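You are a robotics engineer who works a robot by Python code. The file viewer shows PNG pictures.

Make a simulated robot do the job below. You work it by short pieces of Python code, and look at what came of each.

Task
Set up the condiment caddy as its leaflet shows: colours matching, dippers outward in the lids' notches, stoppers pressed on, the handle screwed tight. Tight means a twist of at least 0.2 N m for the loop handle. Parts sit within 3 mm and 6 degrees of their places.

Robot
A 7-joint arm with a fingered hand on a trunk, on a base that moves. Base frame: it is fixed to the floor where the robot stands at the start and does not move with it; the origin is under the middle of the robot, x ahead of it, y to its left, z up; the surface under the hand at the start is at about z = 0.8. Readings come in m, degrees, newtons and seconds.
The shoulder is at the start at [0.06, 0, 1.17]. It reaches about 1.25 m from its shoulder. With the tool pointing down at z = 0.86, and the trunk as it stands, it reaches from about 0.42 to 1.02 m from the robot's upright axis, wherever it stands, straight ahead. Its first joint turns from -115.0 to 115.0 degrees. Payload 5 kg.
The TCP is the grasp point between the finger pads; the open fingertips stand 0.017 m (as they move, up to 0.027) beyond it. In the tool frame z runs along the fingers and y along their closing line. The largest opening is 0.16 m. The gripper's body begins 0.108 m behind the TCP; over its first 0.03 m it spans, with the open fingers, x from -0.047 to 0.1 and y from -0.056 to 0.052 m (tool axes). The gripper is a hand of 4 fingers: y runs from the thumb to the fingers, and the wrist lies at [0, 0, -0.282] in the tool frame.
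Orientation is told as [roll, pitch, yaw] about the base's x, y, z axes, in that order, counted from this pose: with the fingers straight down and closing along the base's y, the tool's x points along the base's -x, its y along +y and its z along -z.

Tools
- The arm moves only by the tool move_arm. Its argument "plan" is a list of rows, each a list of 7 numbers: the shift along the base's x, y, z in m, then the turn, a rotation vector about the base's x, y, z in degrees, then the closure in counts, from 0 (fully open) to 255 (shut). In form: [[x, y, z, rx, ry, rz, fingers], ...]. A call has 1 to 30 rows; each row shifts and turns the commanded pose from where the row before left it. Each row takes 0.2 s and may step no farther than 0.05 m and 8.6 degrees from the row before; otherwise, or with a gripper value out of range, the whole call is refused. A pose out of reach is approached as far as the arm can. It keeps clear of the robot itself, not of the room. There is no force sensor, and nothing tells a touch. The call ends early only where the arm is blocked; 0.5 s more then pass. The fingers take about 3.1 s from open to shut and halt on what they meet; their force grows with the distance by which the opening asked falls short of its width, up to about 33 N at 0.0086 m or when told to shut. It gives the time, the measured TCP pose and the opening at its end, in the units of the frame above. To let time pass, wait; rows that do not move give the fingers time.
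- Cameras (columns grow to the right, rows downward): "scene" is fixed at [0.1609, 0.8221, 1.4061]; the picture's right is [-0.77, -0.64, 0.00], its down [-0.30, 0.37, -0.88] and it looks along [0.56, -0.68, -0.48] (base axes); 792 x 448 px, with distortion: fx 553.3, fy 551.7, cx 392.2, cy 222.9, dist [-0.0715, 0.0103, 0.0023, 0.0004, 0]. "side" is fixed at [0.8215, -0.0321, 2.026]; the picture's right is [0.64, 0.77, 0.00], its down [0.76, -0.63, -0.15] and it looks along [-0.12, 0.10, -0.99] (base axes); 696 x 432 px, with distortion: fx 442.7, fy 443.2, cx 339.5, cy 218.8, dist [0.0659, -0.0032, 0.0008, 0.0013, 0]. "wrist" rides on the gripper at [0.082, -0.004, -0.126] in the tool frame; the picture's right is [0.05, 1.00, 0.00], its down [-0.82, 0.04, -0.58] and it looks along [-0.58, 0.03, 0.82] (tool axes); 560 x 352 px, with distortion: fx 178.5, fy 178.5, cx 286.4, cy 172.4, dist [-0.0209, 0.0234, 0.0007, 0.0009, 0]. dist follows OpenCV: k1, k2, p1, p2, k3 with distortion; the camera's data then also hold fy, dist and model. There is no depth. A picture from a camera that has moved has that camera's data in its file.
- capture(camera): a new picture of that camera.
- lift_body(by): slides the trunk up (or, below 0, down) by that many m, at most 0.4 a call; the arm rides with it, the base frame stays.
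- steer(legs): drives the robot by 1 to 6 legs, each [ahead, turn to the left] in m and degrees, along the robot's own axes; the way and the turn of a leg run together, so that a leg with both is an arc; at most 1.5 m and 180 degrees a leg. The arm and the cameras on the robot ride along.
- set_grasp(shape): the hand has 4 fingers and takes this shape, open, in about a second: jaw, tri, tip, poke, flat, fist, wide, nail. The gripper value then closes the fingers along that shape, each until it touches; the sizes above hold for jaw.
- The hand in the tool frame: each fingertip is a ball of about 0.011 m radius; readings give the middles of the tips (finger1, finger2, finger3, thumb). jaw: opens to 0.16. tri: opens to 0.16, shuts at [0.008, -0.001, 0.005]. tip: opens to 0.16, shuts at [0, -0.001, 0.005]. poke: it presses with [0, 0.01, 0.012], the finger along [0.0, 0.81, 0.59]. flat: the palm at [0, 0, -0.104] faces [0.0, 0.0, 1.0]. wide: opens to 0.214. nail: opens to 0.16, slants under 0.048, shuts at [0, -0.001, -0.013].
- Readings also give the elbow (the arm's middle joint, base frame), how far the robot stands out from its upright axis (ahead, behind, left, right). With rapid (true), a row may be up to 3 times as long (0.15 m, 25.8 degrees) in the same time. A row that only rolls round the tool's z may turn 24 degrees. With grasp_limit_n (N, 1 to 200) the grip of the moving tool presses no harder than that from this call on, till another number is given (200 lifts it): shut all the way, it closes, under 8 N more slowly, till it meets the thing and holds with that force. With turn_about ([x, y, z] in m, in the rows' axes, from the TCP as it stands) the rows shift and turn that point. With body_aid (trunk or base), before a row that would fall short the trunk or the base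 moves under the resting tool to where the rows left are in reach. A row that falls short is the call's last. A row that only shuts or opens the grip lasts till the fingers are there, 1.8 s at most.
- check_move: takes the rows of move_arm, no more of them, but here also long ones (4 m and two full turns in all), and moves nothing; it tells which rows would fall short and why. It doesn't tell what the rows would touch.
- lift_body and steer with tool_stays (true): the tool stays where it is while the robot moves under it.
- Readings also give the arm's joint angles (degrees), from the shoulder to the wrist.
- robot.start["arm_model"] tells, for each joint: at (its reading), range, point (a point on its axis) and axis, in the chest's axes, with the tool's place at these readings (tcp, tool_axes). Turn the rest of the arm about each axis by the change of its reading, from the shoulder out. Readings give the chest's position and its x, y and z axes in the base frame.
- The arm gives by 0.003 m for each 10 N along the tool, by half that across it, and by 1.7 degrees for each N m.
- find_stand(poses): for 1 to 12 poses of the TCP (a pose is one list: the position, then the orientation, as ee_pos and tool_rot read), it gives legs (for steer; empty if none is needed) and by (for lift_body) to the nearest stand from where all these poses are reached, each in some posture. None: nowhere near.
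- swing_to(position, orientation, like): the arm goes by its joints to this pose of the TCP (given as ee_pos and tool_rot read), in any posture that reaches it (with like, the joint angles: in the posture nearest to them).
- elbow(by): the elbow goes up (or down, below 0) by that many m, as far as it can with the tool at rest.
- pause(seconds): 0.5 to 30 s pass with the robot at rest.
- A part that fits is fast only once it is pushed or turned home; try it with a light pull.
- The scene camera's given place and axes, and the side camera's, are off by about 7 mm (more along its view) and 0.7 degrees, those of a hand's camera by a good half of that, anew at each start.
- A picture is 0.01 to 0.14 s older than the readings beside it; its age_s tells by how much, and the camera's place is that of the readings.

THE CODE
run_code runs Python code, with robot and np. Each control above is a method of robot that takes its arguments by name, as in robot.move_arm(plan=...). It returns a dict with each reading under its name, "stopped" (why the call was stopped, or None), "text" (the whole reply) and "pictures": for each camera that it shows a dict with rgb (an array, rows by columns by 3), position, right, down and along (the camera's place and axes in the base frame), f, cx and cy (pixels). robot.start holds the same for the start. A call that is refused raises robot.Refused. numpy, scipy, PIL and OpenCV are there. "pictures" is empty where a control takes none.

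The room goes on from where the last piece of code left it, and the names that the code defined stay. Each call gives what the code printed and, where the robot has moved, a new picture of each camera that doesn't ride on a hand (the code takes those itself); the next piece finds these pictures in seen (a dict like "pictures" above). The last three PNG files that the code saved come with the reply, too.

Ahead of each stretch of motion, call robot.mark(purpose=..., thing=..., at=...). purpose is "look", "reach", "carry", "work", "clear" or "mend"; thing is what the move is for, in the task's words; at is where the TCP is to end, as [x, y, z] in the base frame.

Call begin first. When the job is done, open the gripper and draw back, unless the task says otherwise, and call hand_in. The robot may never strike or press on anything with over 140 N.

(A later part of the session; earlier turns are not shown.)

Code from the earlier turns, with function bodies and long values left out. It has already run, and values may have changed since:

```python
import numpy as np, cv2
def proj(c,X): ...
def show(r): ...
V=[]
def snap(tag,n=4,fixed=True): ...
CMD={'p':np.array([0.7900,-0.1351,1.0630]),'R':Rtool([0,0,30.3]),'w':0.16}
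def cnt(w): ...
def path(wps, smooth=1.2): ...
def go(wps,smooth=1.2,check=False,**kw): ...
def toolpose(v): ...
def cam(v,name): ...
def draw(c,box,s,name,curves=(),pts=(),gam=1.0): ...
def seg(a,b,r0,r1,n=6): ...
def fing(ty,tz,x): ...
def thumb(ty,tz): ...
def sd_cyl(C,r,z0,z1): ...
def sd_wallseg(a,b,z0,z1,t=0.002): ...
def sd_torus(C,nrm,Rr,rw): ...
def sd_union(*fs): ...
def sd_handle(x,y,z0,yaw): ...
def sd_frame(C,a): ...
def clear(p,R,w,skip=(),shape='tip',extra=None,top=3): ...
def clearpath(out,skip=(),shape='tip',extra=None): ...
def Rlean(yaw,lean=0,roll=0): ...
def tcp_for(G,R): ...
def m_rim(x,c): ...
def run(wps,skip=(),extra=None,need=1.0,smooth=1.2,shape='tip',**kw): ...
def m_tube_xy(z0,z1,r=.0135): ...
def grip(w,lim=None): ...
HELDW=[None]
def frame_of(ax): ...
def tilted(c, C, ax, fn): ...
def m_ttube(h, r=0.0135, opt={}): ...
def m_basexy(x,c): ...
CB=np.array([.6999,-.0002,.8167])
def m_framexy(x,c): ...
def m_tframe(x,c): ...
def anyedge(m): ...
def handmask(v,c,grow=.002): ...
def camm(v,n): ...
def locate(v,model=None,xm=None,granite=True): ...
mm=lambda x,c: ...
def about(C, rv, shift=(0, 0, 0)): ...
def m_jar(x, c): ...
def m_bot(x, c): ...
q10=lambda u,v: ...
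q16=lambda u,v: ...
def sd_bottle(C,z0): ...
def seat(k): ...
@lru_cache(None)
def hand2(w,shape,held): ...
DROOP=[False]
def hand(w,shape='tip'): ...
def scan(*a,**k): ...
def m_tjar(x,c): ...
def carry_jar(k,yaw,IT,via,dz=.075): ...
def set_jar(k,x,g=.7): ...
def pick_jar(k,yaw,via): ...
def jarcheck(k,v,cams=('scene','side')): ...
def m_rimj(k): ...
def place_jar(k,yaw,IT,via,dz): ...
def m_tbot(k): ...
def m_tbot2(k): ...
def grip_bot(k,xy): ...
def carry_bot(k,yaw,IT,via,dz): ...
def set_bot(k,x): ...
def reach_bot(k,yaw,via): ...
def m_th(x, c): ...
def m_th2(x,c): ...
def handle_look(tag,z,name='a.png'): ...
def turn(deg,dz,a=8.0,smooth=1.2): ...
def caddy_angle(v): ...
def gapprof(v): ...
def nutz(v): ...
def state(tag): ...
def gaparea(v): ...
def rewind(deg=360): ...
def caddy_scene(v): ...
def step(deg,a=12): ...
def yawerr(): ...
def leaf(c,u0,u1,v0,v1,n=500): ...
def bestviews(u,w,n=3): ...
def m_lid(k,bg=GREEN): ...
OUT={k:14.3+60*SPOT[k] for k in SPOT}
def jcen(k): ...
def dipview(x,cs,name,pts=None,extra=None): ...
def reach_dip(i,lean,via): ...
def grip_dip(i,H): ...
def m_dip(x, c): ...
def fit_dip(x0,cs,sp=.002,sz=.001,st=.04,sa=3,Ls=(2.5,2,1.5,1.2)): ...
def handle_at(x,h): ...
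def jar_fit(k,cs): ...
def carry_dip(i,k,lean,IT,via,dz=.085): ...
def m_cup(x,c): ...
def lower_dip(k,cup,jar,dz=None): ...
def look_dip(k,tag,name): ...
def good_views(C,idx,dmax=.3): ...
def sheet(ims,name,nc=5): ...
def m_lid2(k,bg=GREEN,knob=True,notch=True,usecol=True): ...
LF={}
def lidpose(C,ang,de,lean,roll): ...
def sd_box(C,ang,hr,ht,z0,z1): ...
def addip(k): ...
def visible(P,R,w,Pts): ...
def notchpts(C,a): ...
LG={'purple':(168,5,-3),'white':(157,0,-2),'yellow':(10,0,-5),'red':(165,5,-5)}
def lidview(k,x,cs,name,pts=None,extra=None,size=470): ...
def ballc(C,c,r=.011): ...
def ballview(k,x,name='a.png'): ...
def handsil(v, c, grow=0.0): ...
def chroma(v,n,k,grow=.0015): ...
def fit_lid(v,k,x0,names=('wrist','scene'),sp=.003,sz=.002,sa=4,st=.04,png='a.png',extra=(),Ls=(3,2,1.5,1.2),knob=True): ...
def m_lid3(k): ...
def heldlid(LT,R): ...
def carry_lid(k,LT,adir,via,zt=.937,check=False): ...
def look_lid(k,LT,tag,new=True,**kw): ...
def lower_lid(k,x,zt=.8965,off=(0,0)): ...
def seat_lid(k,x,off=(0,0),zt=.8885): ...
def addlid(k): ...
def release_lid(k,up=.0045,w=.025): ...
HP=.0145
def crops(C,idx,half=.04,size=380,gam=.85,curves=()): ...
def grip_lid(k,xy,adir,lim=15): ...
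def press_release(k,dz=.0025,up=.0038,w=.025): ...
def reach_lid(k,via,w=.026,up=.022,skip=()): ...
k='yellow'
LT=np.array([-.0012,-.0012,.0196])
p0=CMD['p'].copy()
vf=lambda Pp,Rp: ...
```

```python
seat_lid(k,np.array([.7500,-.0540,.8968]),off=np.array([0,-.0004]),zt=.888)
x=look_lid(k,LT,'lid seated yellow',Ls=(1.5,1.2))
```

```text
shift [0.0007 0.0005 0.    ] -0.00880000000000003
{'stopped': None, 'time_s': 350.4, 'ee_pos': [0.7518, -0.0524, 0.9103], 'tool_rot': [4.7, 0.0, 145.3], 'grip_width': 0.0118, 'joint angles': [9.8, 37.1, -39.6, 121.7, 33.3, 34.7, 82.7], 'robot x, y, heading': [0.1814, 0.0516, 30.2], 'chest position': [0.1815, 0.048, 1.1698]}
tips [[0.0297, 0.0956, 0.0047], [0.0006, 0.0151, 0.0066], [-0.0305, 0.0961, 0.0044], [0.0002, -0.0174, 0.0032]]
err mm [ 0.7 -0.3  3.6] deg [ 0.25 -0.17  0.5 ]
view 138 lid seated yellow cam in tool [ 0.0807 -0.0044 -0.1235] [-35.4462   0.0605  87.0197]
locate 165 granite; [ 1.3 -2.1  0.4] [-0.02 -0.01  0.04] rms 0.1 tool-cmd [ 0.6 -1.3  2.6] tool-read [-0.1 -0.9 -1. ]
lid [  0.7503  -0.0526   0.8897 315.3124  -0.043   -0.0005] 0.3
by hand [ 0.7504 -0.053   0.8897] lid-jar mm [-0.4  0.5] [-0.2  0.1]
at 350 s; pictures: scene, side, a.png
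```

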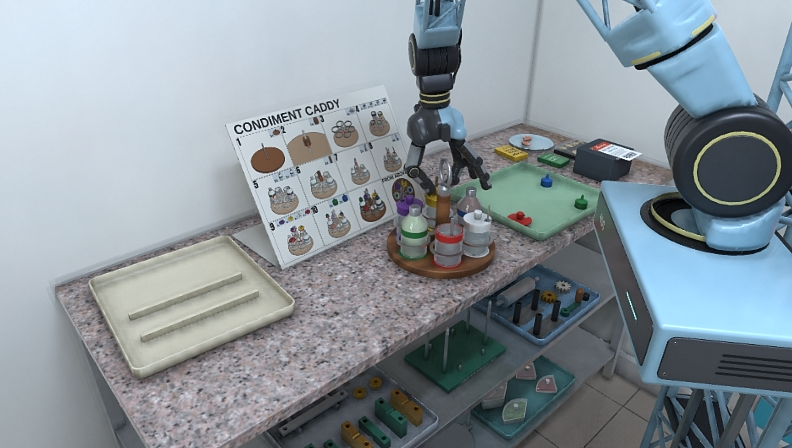

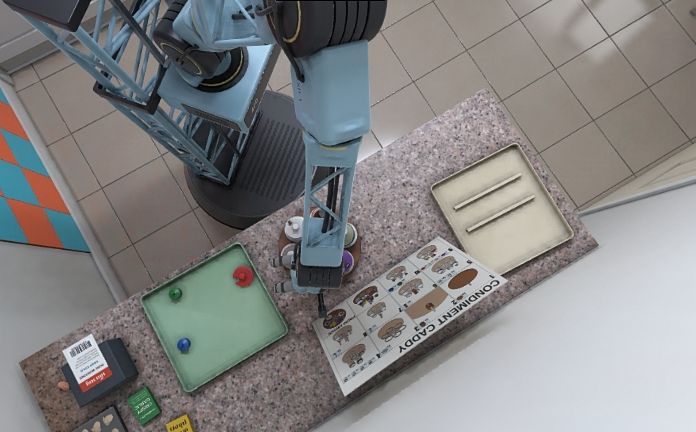

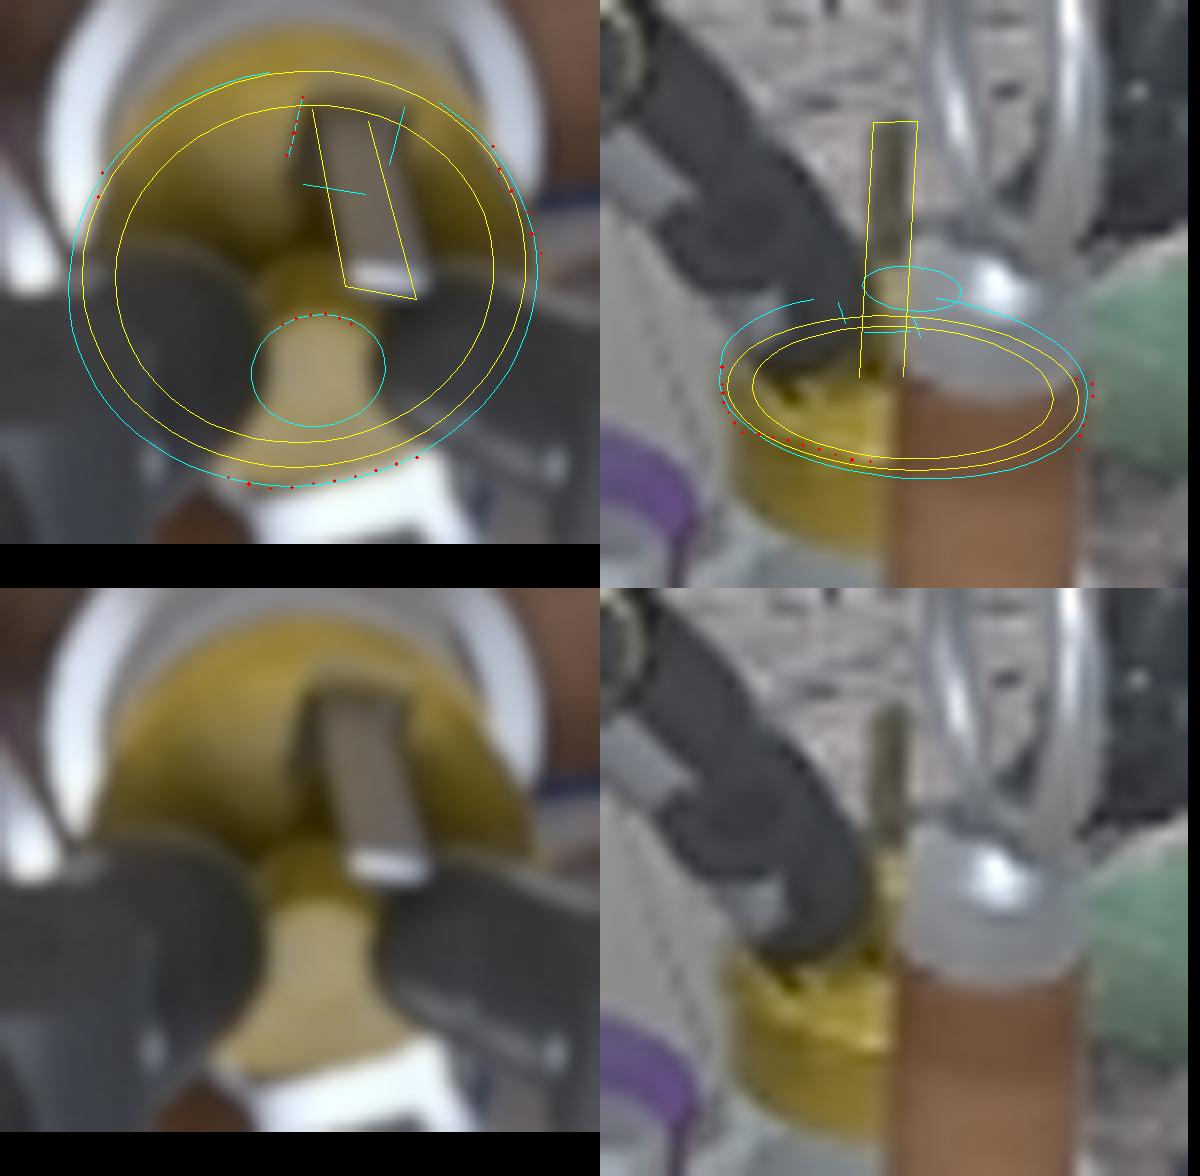

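```python
x=press_release('yellow')
p0=CMD['p'].copy();k='red'
de,lean,roll=LG[k];Pg,Rg=lidpose([*LF[k][:2],.809+HP],LF[k][3],de,lean,roll)
via=[dict(p=p0+[0,0,.001],T=1.5),dict(p=p0+[0,0,.03],v=.012),dict(p=p0+[-.003,-.018,.065],v=.03),dict(p=[.69,-.17,.965],R=Rlean(-165,2,-5),w=.026)]
wps=via+[dict(p=Pg+[0,0,.06],R=Rg,w=.026),dict(p=Pg+[0,0,.022],v=.02),dict(p=Pg)]
DROOP[0]=True;out=path(wps);print(len(out),clearpath(out,['lid red','top yellow','jar yellow'],'tip',None));DROOP[0]=False
```

```text
{'stopped': None, 'time_s': 351.1, 'ee_pos': [0.7519, -0.0523, 0.9101], 'tool_rot': [4.6, 0.0, 145.3], 'grip_width': 0.0119, 'joint angles': [9.9, 37.1, -39.5, 121.8, 33.4, 34.6, 82.6], 'robot x, y, heading': [0.1814, 0.0516, 30.2], 'chest position': [0.1811, 0.0484, 1.1699]}
tips [[0.0303, 0.0951, 0.0061], [0.0006, 0.0151, 0.0066], [-0.03, 0.0955, 0.0041], [0.0002, -0.0174, 0.0032]]
err mm [ 0.8 -0.2  5.9] deg [ 0.33 -0.23  0.5 ]
{'stopped': None, 'time_s': 352.0, 'ee_pos': [0.7519, -0.0523, 0.9106], 'tool_rot': [4.9, -0.1, 145.4], 'grip_width': 0.0165, 'joint angles': [9.7, 37.1, -39.7, 121.7, 33.2, 34.8, 82.9], 'robot x, y, heading': [0.1814, 0.0516, 30.2], 'chest position': [0.1814, 0.0483, 1.1697]}
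tips [[0.0303, 0.0951, 0.0061], [0.0004, 0.0174, 0.0061], [-0.03, 0.0955, 0.0041], [0.0003, -0.0193, 0.0028]]
view 139 lid released yellow cam in tool [ 0.0806 -0.0037 -0.1237] [-35.3574  -0.0613  87.1464]
locate 162 granite; [ 1.4 -2.   0.2] [-0.02 -0.    0.05] rms 0.1 tool-cmd [ 0.6 -1.3  1.5] tool-read [-0.1 -1.1 -1. ]
lid [  0.7499  -0.0519   0.8875 310.9797  -0.0382  -0.0843] 0.37
by hand [ 0.7505 -0.0531  0.8899] lid-jar mm [-0.8  1.2] [-0.2  0. ]
22 [(7.2, 'floor', 'thumb', 21), (11.3, 'bottle blue', 'idle', 0), (12.1, 'top purple', 'thumb', 0), (12.2, 'dip yellow', 'mid', 0), (15.5, 'rimR', 'thumb', 21)]
at 352 s; pictures: scene, side, b.png
```

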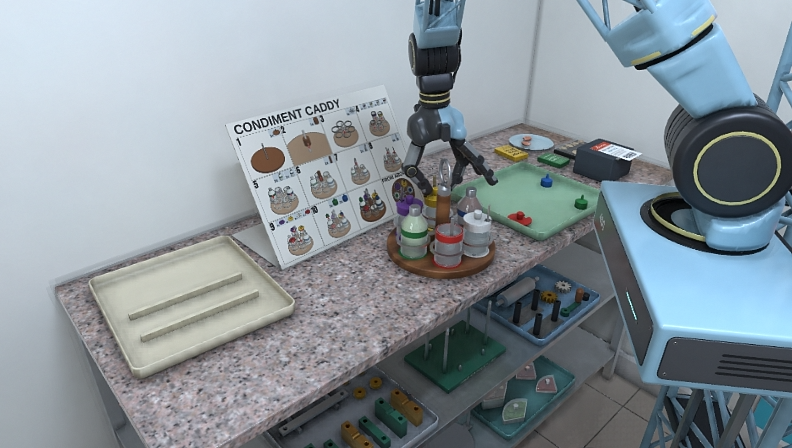

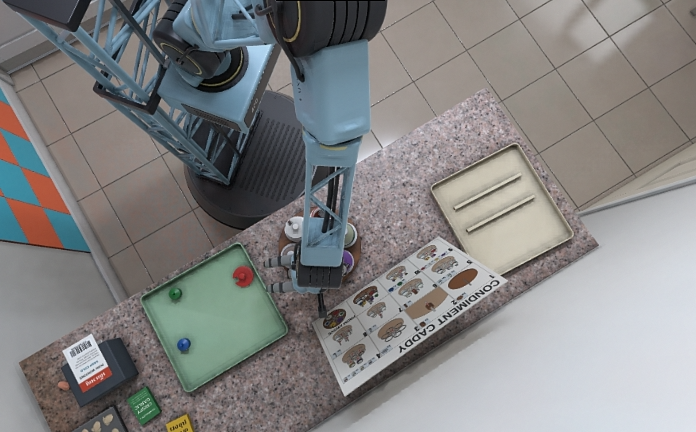

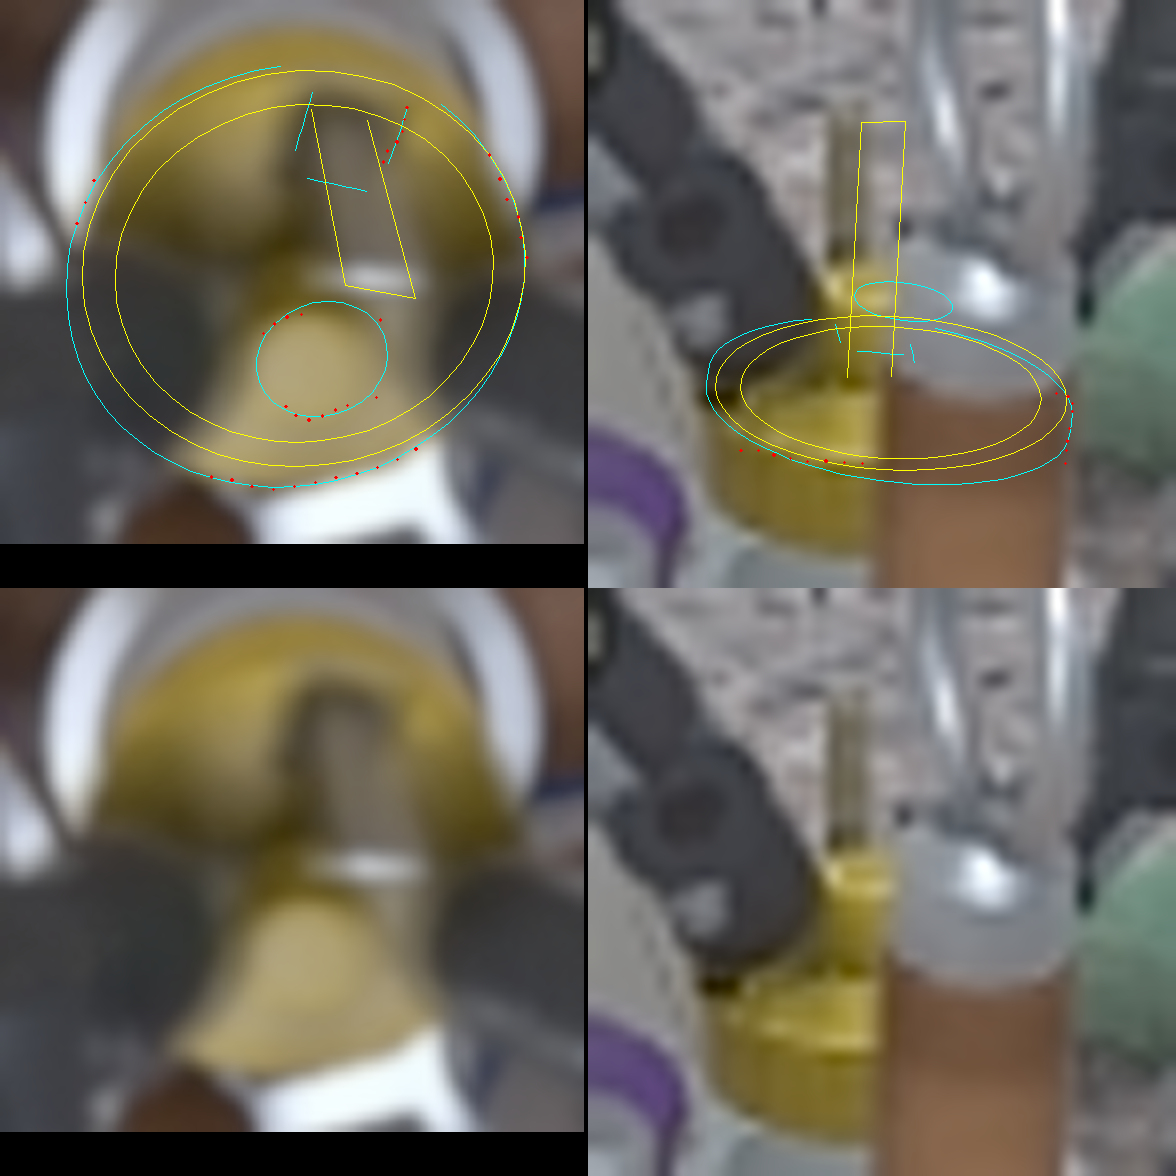

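```python
k='yellow'
x=look_lid(k,LT,'yellow check',Ls=(1.5,1.2));print(V[-1]['tips'],V[-1]['w'])
uv=proj(cam(V[-1],'scene'),np.array([[*CB[:2],.89]]))[0]
sheet([draw(cam(q,'scene'),[uv[0]-60,uv[1]-60,uv[0]+60,uv[1]+45],6,None,(),(),.8) for q in (V[138],V[139],V[-1])],'b.png',3)
```

```text
view 140 yellow check cam in tool [ 0.0811 -0.0032 -0.125 ] [-35.3736  -0.0533  87.2307]
locate 153 granite; [ 1.1 -1.5 -0.8] [-0.01 -0.02  0.13] rms 0.1 tool-cmd [ 0.6 -1.4  1.9] tool-read [-0.2 -1.2 -0.7]
lid [  0.7511  -0.0523   0.8895 313.5561  -0.0012  -0.0018] 0.57
by hand [ 0.7504 -0.0531  0.8903] lid-jar mm [0.4 0.8] [-0.2 -0.1]
[[ 0.0303  0.0951  0.0061]
 [ 0.0004  0.0174  0.0061]
 [-0.03    0.0955  0.0041]
 [ 0.0003 -0.0193  0.0028]] 0.0165
at 352 s; pictures: a.png, b.png
```

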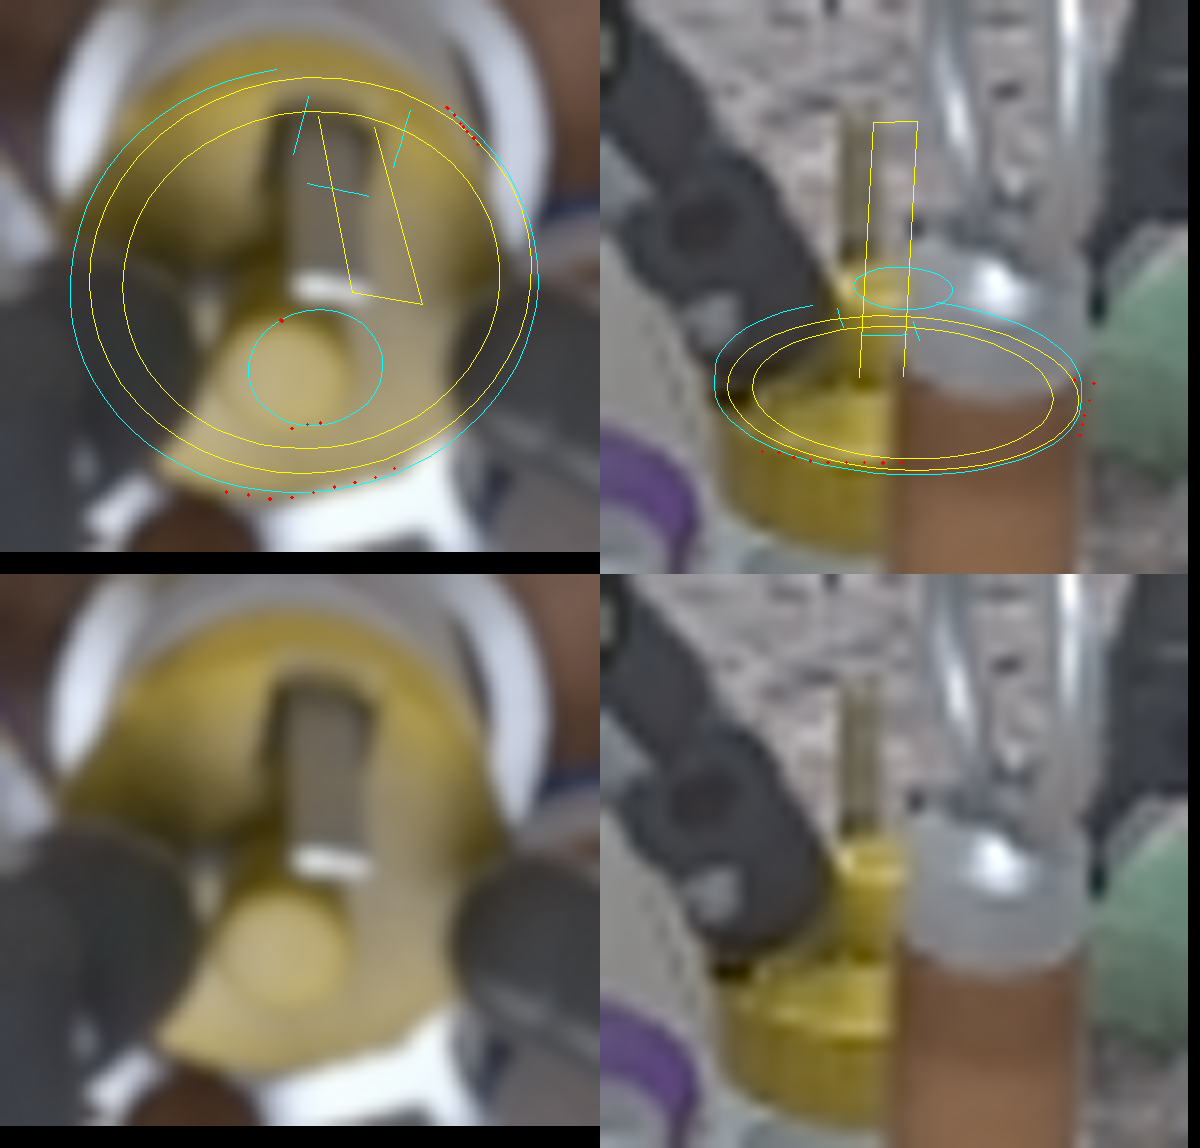

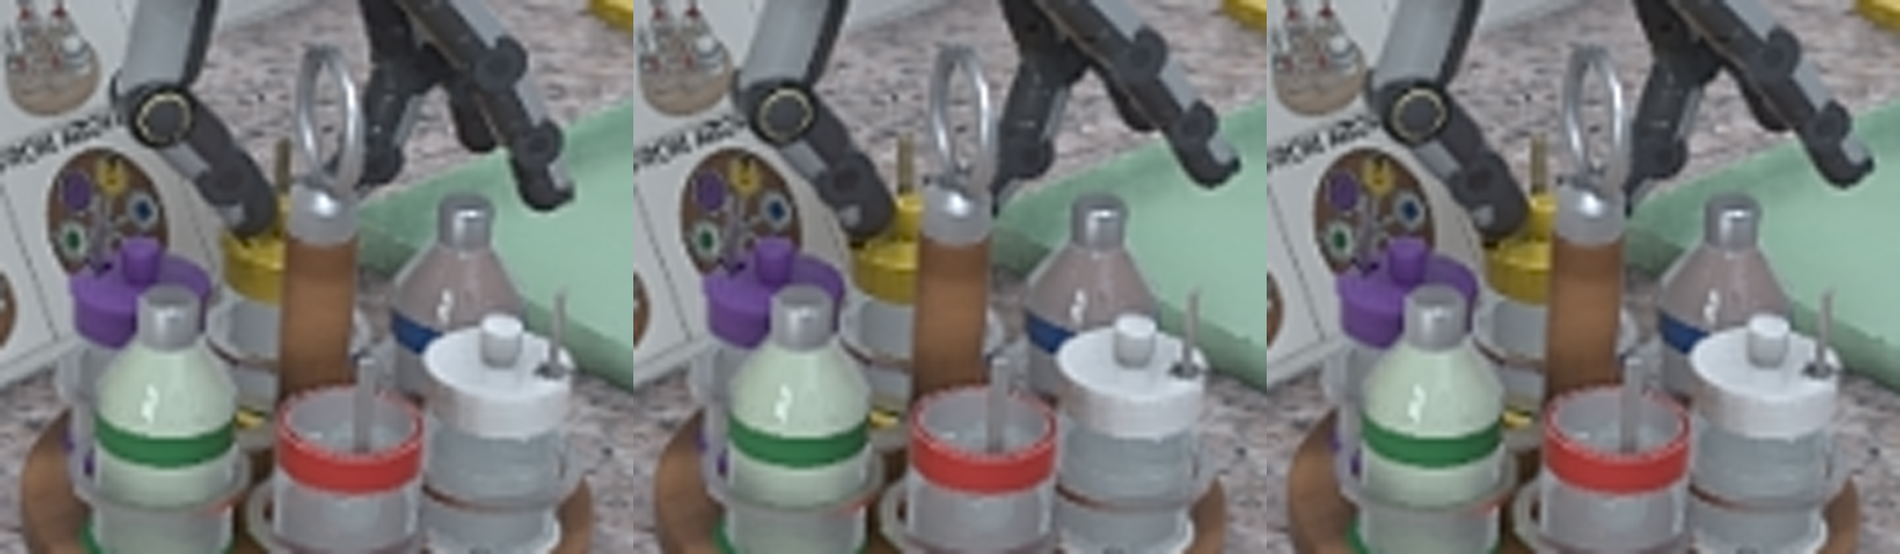

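```python
robot.mark(purpose='mend',thing='yellow jar',at=(CMD['p']+[0,0,.006]).tolist())
ty=CMD['R'][:,1].copy();ty[2]=0;ty/=np.linalg.norm(ty);p1=CMD['p']+ty*.0026+[0,0,.0004]
go([dict(p=p1,v=.0014),dict(p=p1+[0,0,.005],v=.002)])
v=snap('yellow check 2');locate(v)
LTk=toolpose(v)[1].T@(np.r_[jcen(k),.889]-toolpose(v)[0])
x=look_lid(k,LTk,'',new=False,Ls=(2,1.5,1.2))
sheet([draw(cam(q,'scene'),[uv[0]-60,uv[1]-60,uv[0]+60,uv[1]+45],6,None,(),(),.8) for q in (V[138],V[140],V[-1])],'b.png',3)
```

```text
{'stopped': None, 'time_s': 354.0, 'ee_pos': [0.7501, -0.0551, 0.9166], 'tool_rot': [4.9, -0.1, 145.4], 'grip_width': 0.0242, 'joint angles': [9.5, 36.6, -40.2, 121.8, 32.7, 35.2, 83.0], 'robot x, y, heading': [0.1814, 0.0516, 30.2], 'chest position': [0.1816, 0.0483, 1.1697]}
tips [[0.0303, 0.1222, -0.0126], [-0.001, 0.0234, 0.0071], [-0.03, 0.1231, -0.0145], [0.0001, -0.0246, 0.0044]]
err mm [ 0.5 -0.9  3.2] deg [0.14 0.02 0.6 ]
view 141 yellow check 2 cam in tool [ 0.0817 -0.0048 -0.1236] [-35.279   -0.0146  87.2087]
locate 154 granite; [ 0.5 -1.4 -0.5] [-0.    0.05  0.11] rms 0.1 tool-cmd [ 1.1 -1.2  1.1] tool-read [ 0.6 -0.3 -2.1]
lid [  0.7511  -0.0541   0.8893 314.0807  -0.0017  -0.0572] 0.39
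by hand [ 0.7507 -0.0531  0.889 ] lid-jar mm [ 0.4 -1. ] [0. 0.]
at 354 s; pictures: scene, side, a.png, b.png
```

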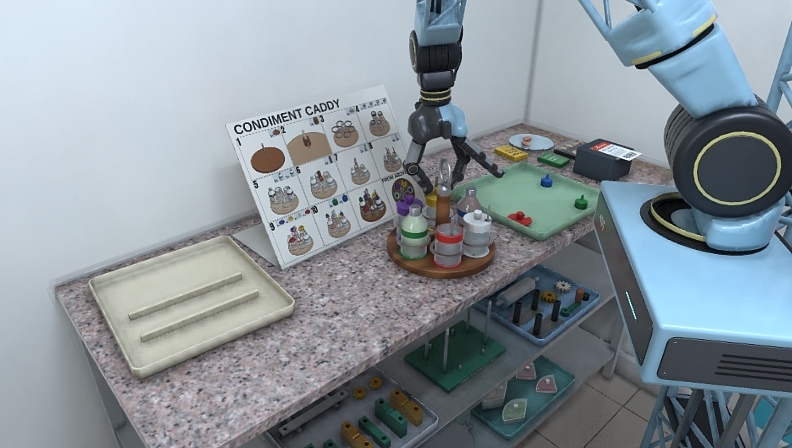

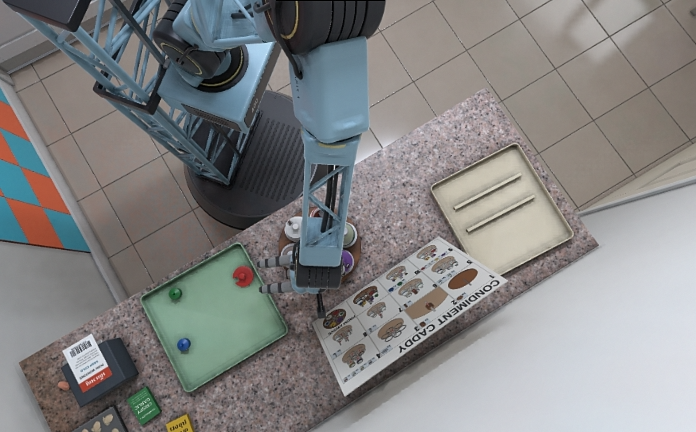

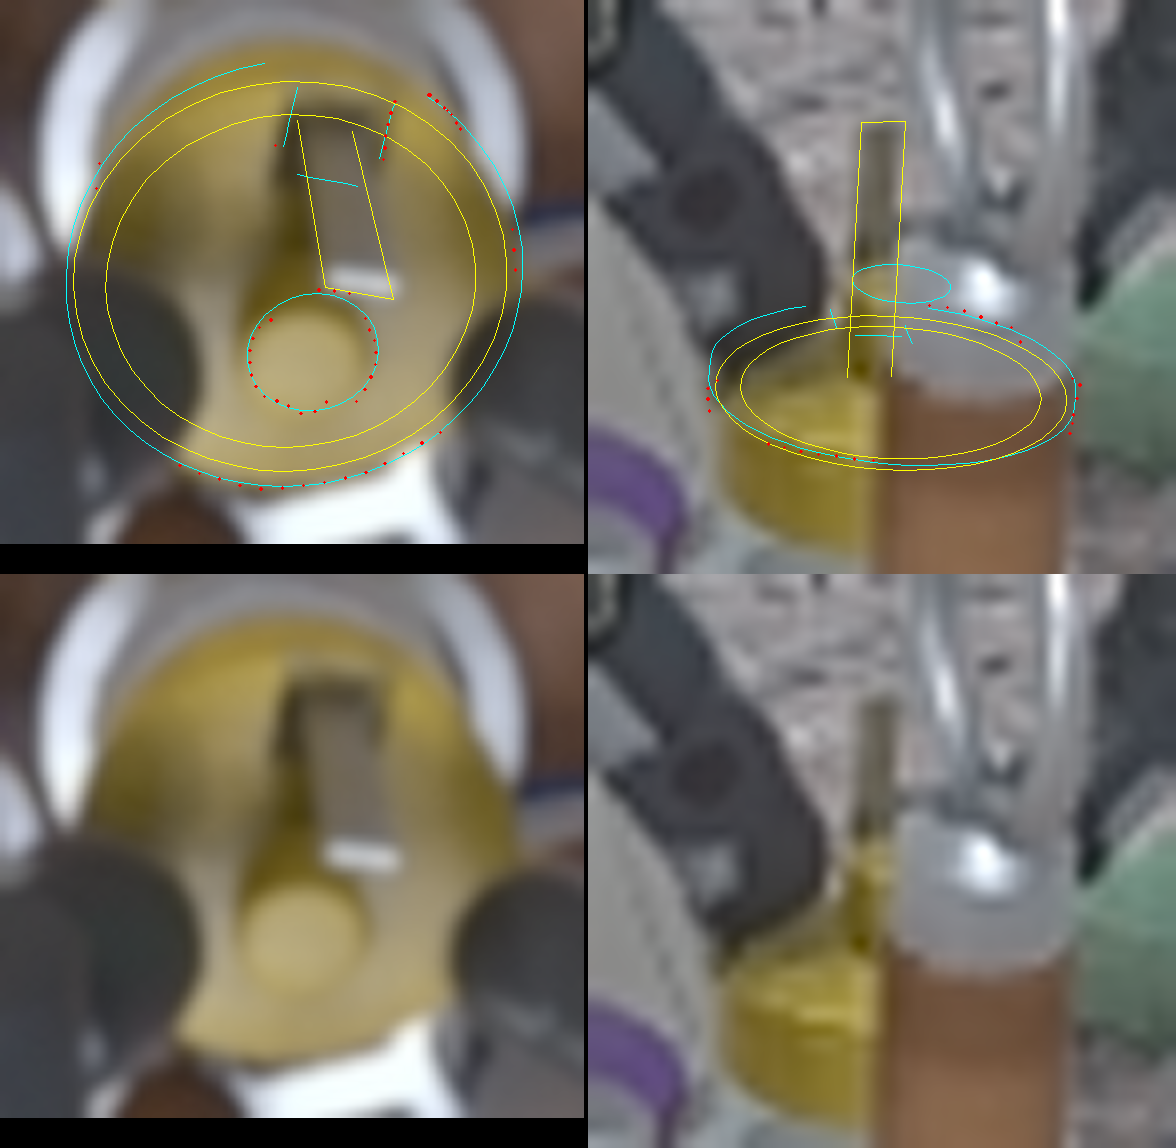

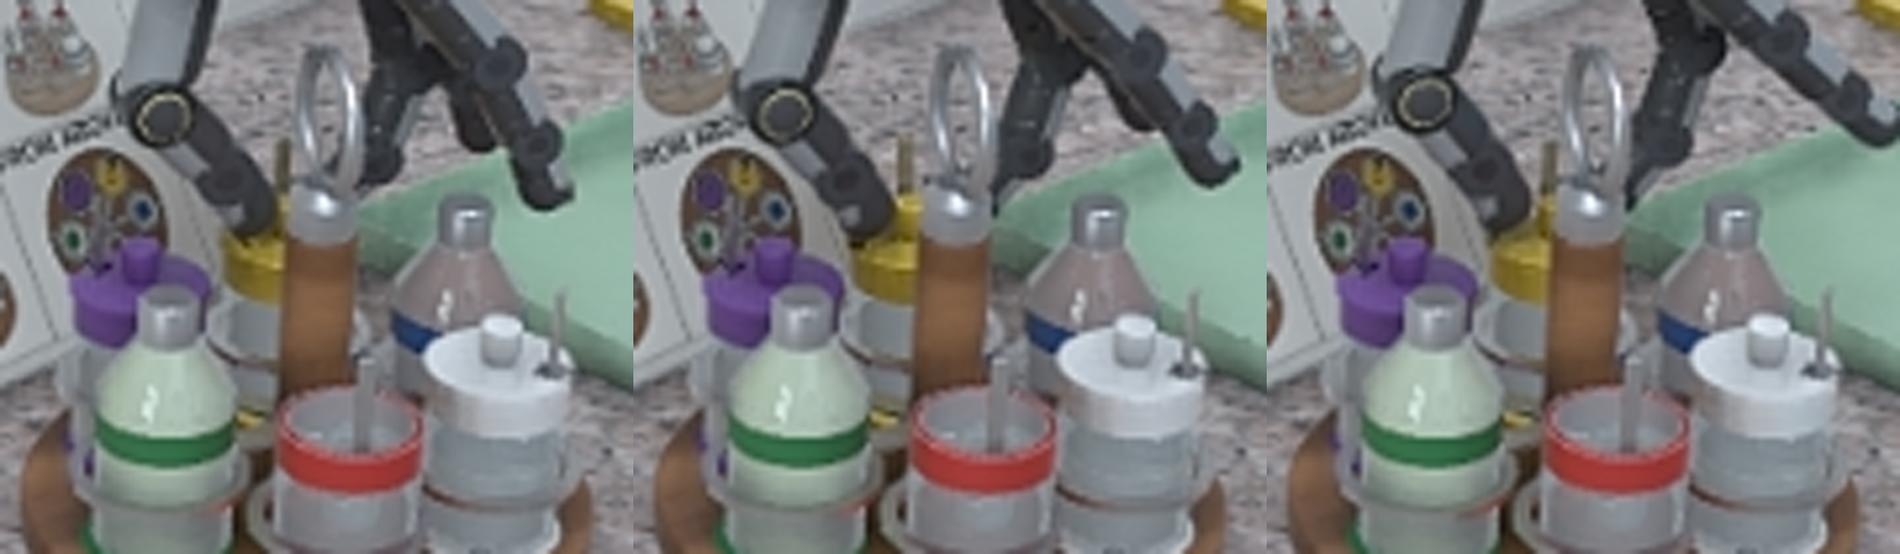

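```python
k='red';best=[]
for de in (155,160,165,170):
  for lean in (-5,0,5,10):
    roll=-2.5
    Pg,Rg=lidpose([*LF[k][:2],.809+HP],LF[k][3],de,lean,roll);Pp,Rp=lidpose([*jcen(k),.889+HP],OUT[k],de,lean,roll)
    DROOP[0]=True;print(de,lean,clear(Pg,Rg,.026,['lid '+k],top=2),clear(Pp,Rp,.015,['jar '+k],top=2),clear(Pp,Rp,.025,['jar '+k],top=1));DROOP[0]=False
```

```text
155 -5 [(8.2, 'floor', 'thumb'), (10.5, 'rimR', 'thumb')] [(6.1, 'dip red', 'mid'), (9.5, 'handle', 'palm')] [(8.9, 'bottle green', 'thumb')]
155 0 [(8.2, 'floor', 'thumb'), (11.1, 'rimR', 'thumb')] [(6.2, 'dip red', 'mid'), (12.2, 'bottle green', 'thumb')] [(9.2, 'dip red', 'mid')]
155 5 [(8.2, 'floor', 'thumb'), (11.6, 'rimR', 'thumb')] [(6.2, 'dip red', 'mid'), (12.8, 'bottle green', 'thumb')] [(9.3, 'dip red', 'mid')]
155 10 [(8.2, 'floor', 'thumb'), (12.0, 'rimR', 'thumb')] [(6.3, 'dip red', 'mid'), (13.4, 'bottle green', 'thumb')] [(9.4, 'dip red', 'mid')]
160 -5 [(8.2, 'floor', 'thumb'), (12.6, 'rimR', 'thumb')] [(7.5, 'dip red', 'mid'), (9.8, 'dip white', 'idle')] [(9.4, 'bottle green', 'thumb')]
160 0 [(8.2, 'floor', 'thumb'), (13.2, 'rimR', 'thumb')] [(7.6, 'dip red', 'mid'), (12.4, 'dip white', 'idle')] [(10.3, 'bottle green', 'thumb')]
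160 5 [(8.2, 'floor', 'thumb'), (13.6, 'rimR', 'thumb')] [(7.7, 'dip red', 'mid'), (14.2, 'bottle green', 'thumb')] [(10.8, 'dip red', 'mid')]
160 10 [(8.2, 'floor', 'thumb'), (14.1, 'rimR', 'thumb')] [(7.7, 'dip red', 'mid'), (15.3, 'bottle green', 'thumb')] [(10.9, 'dip red', 'mid')]
165 -5 [(8.2, 'floor', 'thumb'), (14.8, 'rimR', 'thumb')] [(3.3, 'dip white', 'idle'), (8.9, 'dip red', 'mid')] [(3.3, 'dip white', 'idle')]
165 0 [(8.2, 'floor', 'thumb'), (15.4, 'rimR', 'thumb')] [(5.8, 'dip white', 'idle'), (9.0, 'dip red', 'mid')] [(5.8, 'dip white', 'idle')]
165 5 [(8.2, 'floor', 'thumb'), (15.8, 'rimR', 'thumb')] [(8.6, 'dip white', 'idle'), (9.1, 'dip red', 'mid')] [(8.6, 'dip white', 'idle')]
165 10 [(8.2, 'floor', 'thumb'), (16.1, 'rimR', 'thumb')] [(9.1, 'dip red', 'mid'), (11.0, 'dip white', 'idle')] [(11.0, 'dip white', 'idle')]
170 -5 [(8.2, 'floor', 'thumb'), (17.1, 'rimR', 'thumb')] [(-2.5, 'dip white', 'idle'), (10.3, 'dip red', 'mid')] [(-2.5, 'dip white', 'idle')]
170 0 [(8.2, 'floor', 'thumb'), (17.6, 'rimR', 'thumb')] [(0.0, 'dip white', 'idle'), (10.4, 'dip red', 'mid')] [(0.0, 'dip white', 'idle')]
170 5 [(8.2, 'floor', 'thumb'), (18.0, 'rimR', 'thumb')] [(2.4, 'dip white', 'idle'), (10.4, 'dip red', 'mid')] [(2.4, 'dip white', 'idle')]
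170 10 [(8.2, 'floor', 'thumb'), (18.1, 'rimR', 'thumb')] [(4.7, 'dip white', 'idle'), (10.5, 'dip red', 'mid')] [(4.7, 'dip white', 'idle')]
at 354 s; pictures: none, as the robot has not moved
```

```python
LG['red']=(161,4,-2.5);p0=CMD['p'].copy()
via=[dict(p=p0+[0,0,.025],v=.012),dict(p=p0+[-.003,-.018,.06],v=.03),dict(p=[.69,-.17,.965],R=Rlean(-165,2,-4),w=.026)]
x=reach_lid('red',via,skip=['top yellow'])
```

```text
19 rows every row is in reach
fingertips at the last pose, as now bent (base frame): [[0.749, -0.249, 0.852], [0.651, -0.224, 0.826], [0.72, -0.301, 0.849], [0.609, -0.2, 0.827]]
19 rows; clear [(10.4, 'jar yellow', 'thumb', 0), (13.3, 'lid red', 'thumb', 18), (14.0, 'dip yellow', 'mid', 0), (17.1, 'bottle blue', 'idle', 0), (18.0, 'top purple', 'thumb', 0)]
{'stopped': None, 'time_s': 358.2, 'ee_pos': [0.63, -0.2135, 0.8529], 'tool_rot': [2.5, 4.0, -120.2], 'grip_width': 0.0241, 'joint angles': [66.2, 33.3, -3.3, 130.0, 22.5, 16.2, -29.9], 'robot x, y, heading': [0.1814, 0.0516, 30.2], 'chest position': [0.1815, 0.048, 1.1698]}
tips [[0.0303, 0.1222, -0.0126], [0.0001, 0.0233, 0.007], [-0.0304, 0.1211, -0.0117], [0.0001, -0.0246, 0.0044]]
err mm [ 0.8 -1.8  2.4] deg [0.01 0.   0.27]
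view 142 over lid red cam in tool [ 0.0822 -0.0037 -0.1247] [-35.288   -0.1292  87.0561]
locate 60 granite; [ 0.7 -0.1 -0.3] [0.04 0.02 0.02] rms 0.15 tool-cmd [ 1.5 -1.8  1.7] tool-read [ 0.7 -0.  -0.6]
lid [   0.6281   -0.2111    0.8078 -102.1081   -0.       -0.    ] 0.16
before [   0.6283   -0.2107    0.809  -101.6452]
at 358 s; pictures: scene, side, a.png
```

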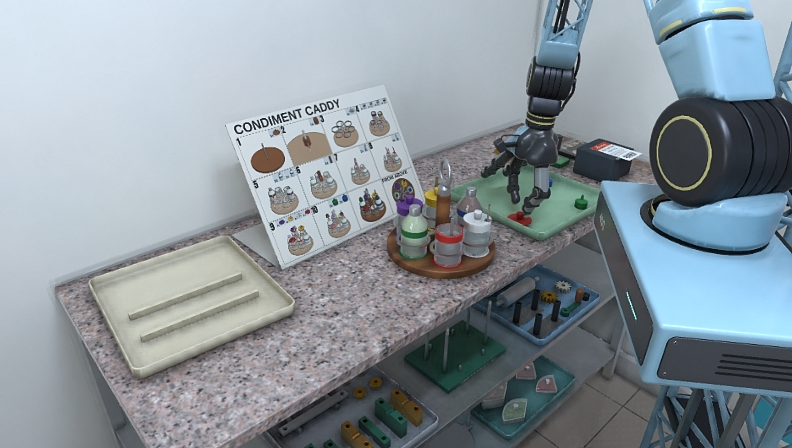

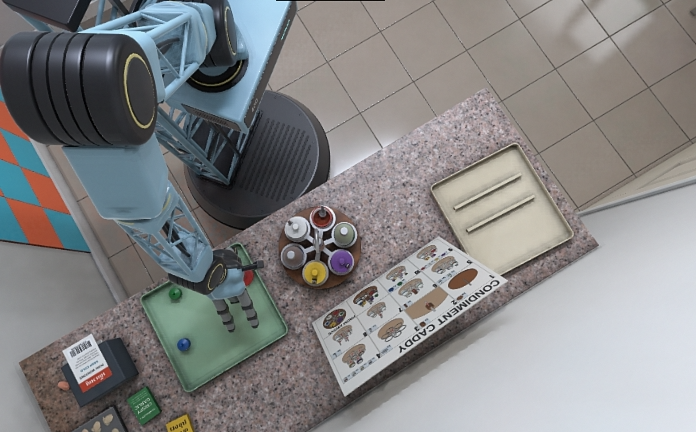

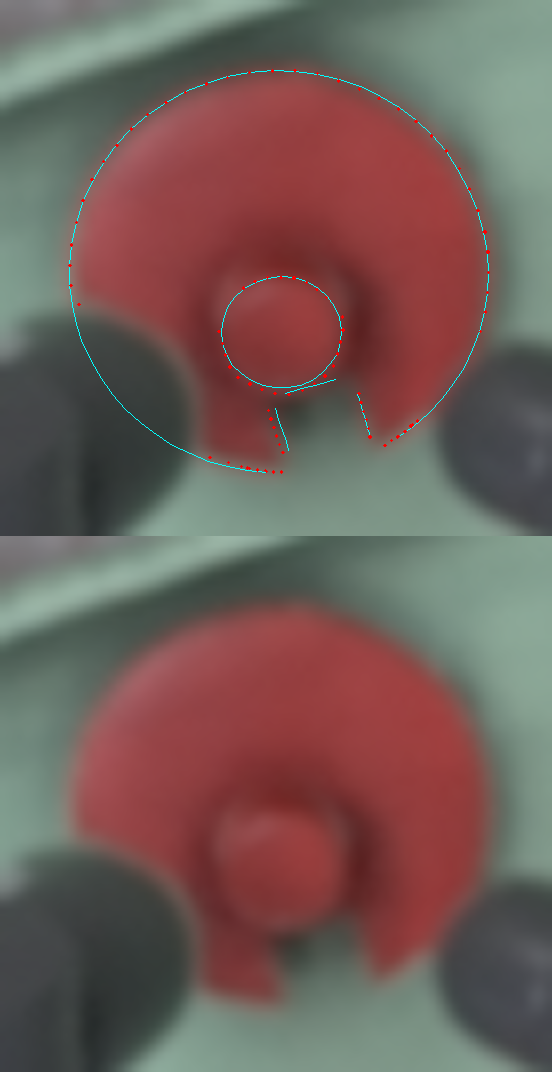

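```python
HP=.015
x,LT=grip_lid('red',np.array([.6284,-.2106]),-102.4)
```

```text
shift [-0.0014  0.002  -0.0233]
{'stopped': None, 'time_s': 359.3, 'ee_pos': [0.6271, -0.2111, 0.8297], 'tool_rot': [2.3, 3.9, -120.2], 'grip_width': 0.0241, 'joint angles': [67.9, 36.0, -1.4, 130.2, 23.2, 13.1, -31.0], 'robot x, y, heading': [0.1814, 0.0516, 30.2], 'chest position': [0.1816, 0.048, 1.1697]}
tips [[0.0303, 0.1222, -0.0126], [0.0001, 0.0233, 0.007], [-0.0304, 0.1211, -0.0117], [0.0001, -0.0246, 0.0044]]
err mm [-0.7 -1.4  2.4] deg [0.02 0.23 0.28]
{'stopped': None, 'time_s': 361.0, 'ee_pos': [0.6271, -0.2111, 0.8301], 'tool_rot': [2.3, 3.9, -120.2], 'grip_width': 0.0172, 'joint angles': [67.9, 36.0, -1.5, 130.2, 23.2, 13.1, -31.0], 'robot x, y, heading': [0.1814, 0.0516, 30.2], 'chest position': [0.1815, 0.0482, 1.1697]}
tips [[0.0306, 0.1019, 0.0025], [-0.0007, 0.0169, 0.0051], [-0.0298, 0.1066, 0.0007], [0.0003, -0.0216, 0.0058]]
view 143 lid gripped red cam in tool [ 0.0806 -0.0033 -0.1248] [-35.215    0.1088  87.0397]
locate 52 granite; [ 0.8  1.4 -1.3] [0.06 0.04 0.01] rms 0.18 tool-cmd [ 0.1 -1.7  1.1] tool-read [ 0.9 -0.3 -1.7]
lid [  0.6291  -0.2119   0.809  -98.0348  -0.      -0.    ] 0.32
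lid in tool [-0.0012  0.0004  0.0194]
balls [[ 0.6425 -0.2203  0.824 ]
 [ 0.6099 -0.2     0.8218]]
at 361 s; pictures: scene, side, b.png, a.png
```

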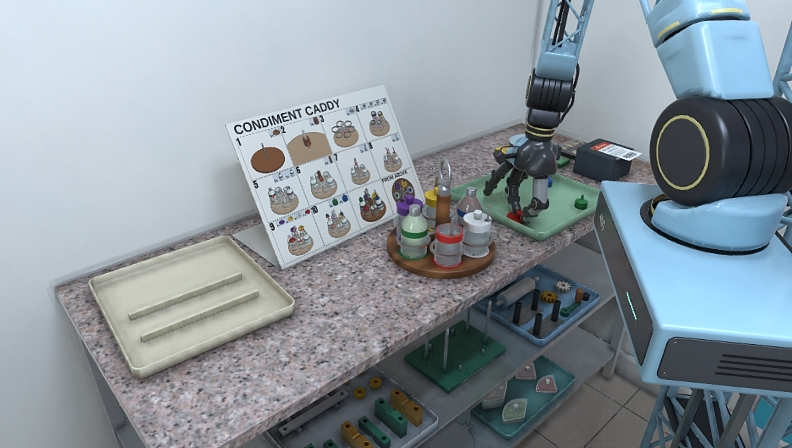

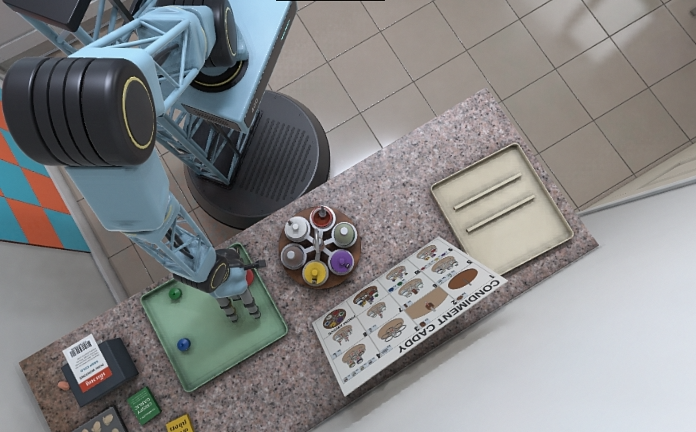

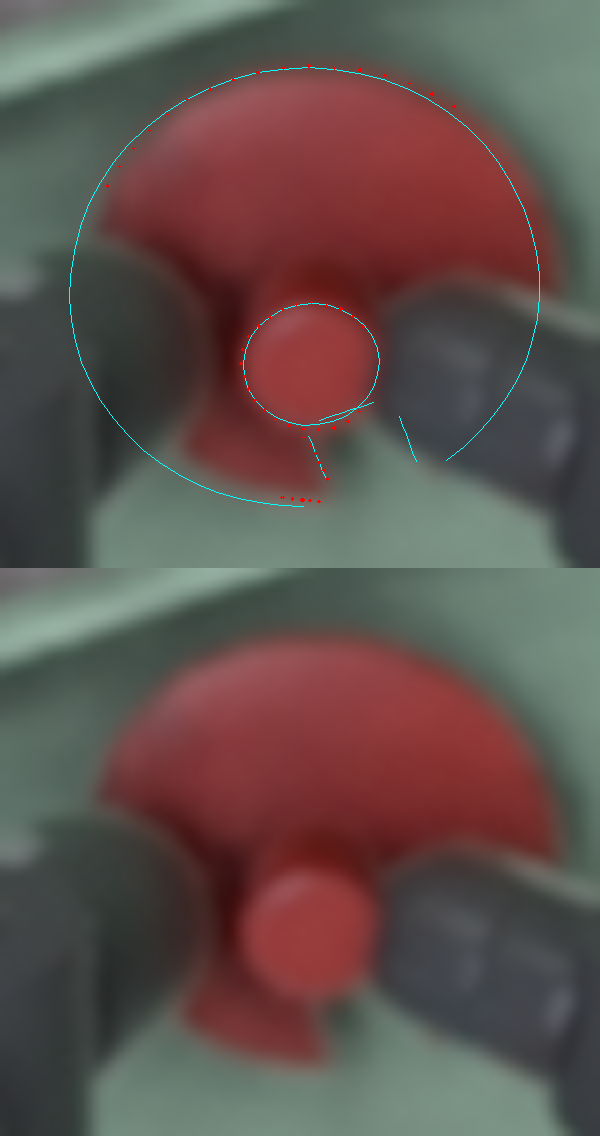

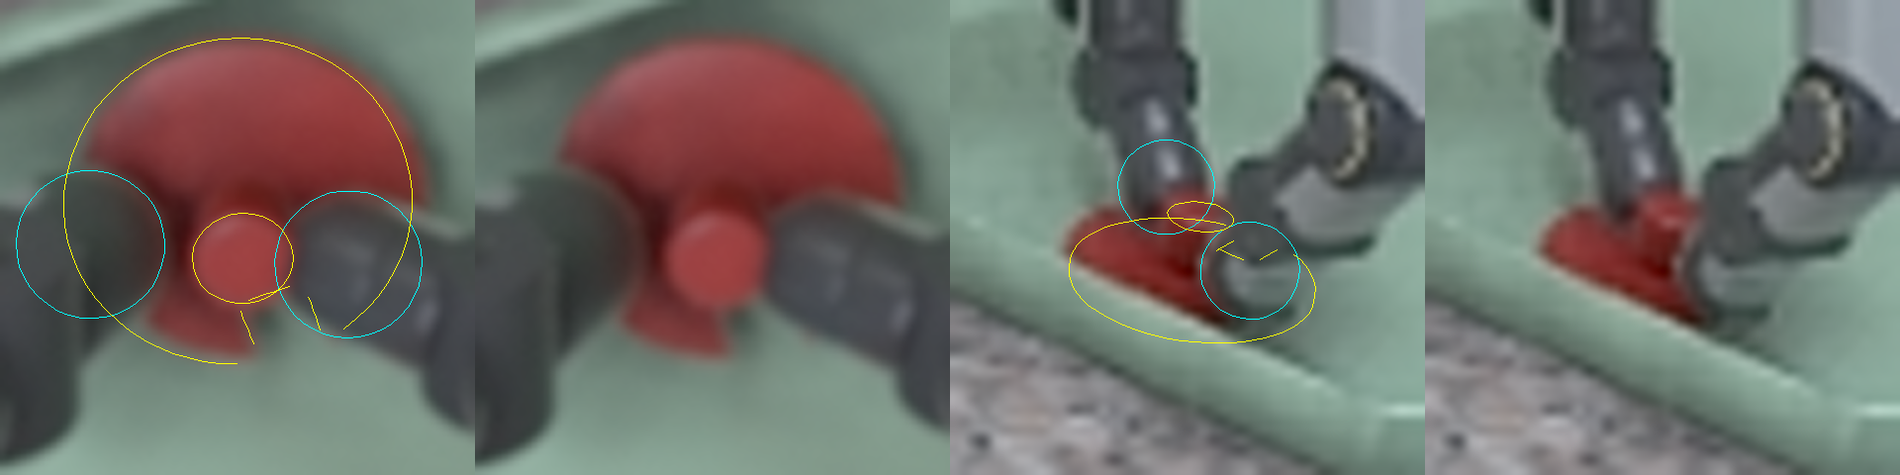

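```python
robot.mark(purpose='mend',thing='red lid',at=(CMD['p']+[0,0,.002]).tolist())
HELDW[0]=None;d=np.array([0,0,.0025])
r=robot.move_arm(plan=[[*d,0,0,0,cnt(.024)]]+[[0,0,0,0,0,0,cnt(.024)]]*3);CMD['p']=CMD['p']+d;CMD['w']=.024;show(r)
v=snap('red lid again');locate(v);p,R=toolpose(v)
x=fit_lid(v,k,[*x[:2],.809,-101,0,0],names=('wrist',),sp=.003,sz=.00002,st=1e-4,png='b.png');print('lid in tool',R.T@(x[:3]-p))
ballview(k,x)
```

```text
{'stopped': None, 'time_s': 362.3, 'ee_pos': [0.6292, -0.2117, 0.8322], 'tool_rot': [2.3, 4.0, -120.2], 'grip_width': 0.0236, 'joint angles': [67.7, 35.8, -1.5, 130.2, 23.2, 13.3, -30.9], 'robot x, y, heading': [0.1814, 0.0516, 30.2], 'chest position': [0.1815, 0.0481, 1.1697]}
tips [[0.0297, 0.1084, -0.0015], [0.0006, 0.0195, 0.0066], [-0.0297, 0.1101, -0.0036], [0.0004, -0.0265, 0.0039]]
view 144 red lid again cam in tool [ 0.0817 -0.0066 -0.1239] [-35.3176   0.1388  87.0997]
locate 56 granite; [ 1.9  0.1 -0.6] [0.04 0.04 0.07] rms 0.15 tool-cmd [ 1.  -1.1  0.5] tool-read [-0.4  0.9 -1.9]
lid [   0.6297   -0.2098    0.809  -101.452    -0.       -0.    ] 0.26
lid in tool [-0.0002 -0.0006  0.0213]
balls [[ 0.6464 -0.2199  0.8246]
 [ 0.6065 -0.1969  0.8253]]
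at 362 s; pictures: scene, side, b.png, a.png
```

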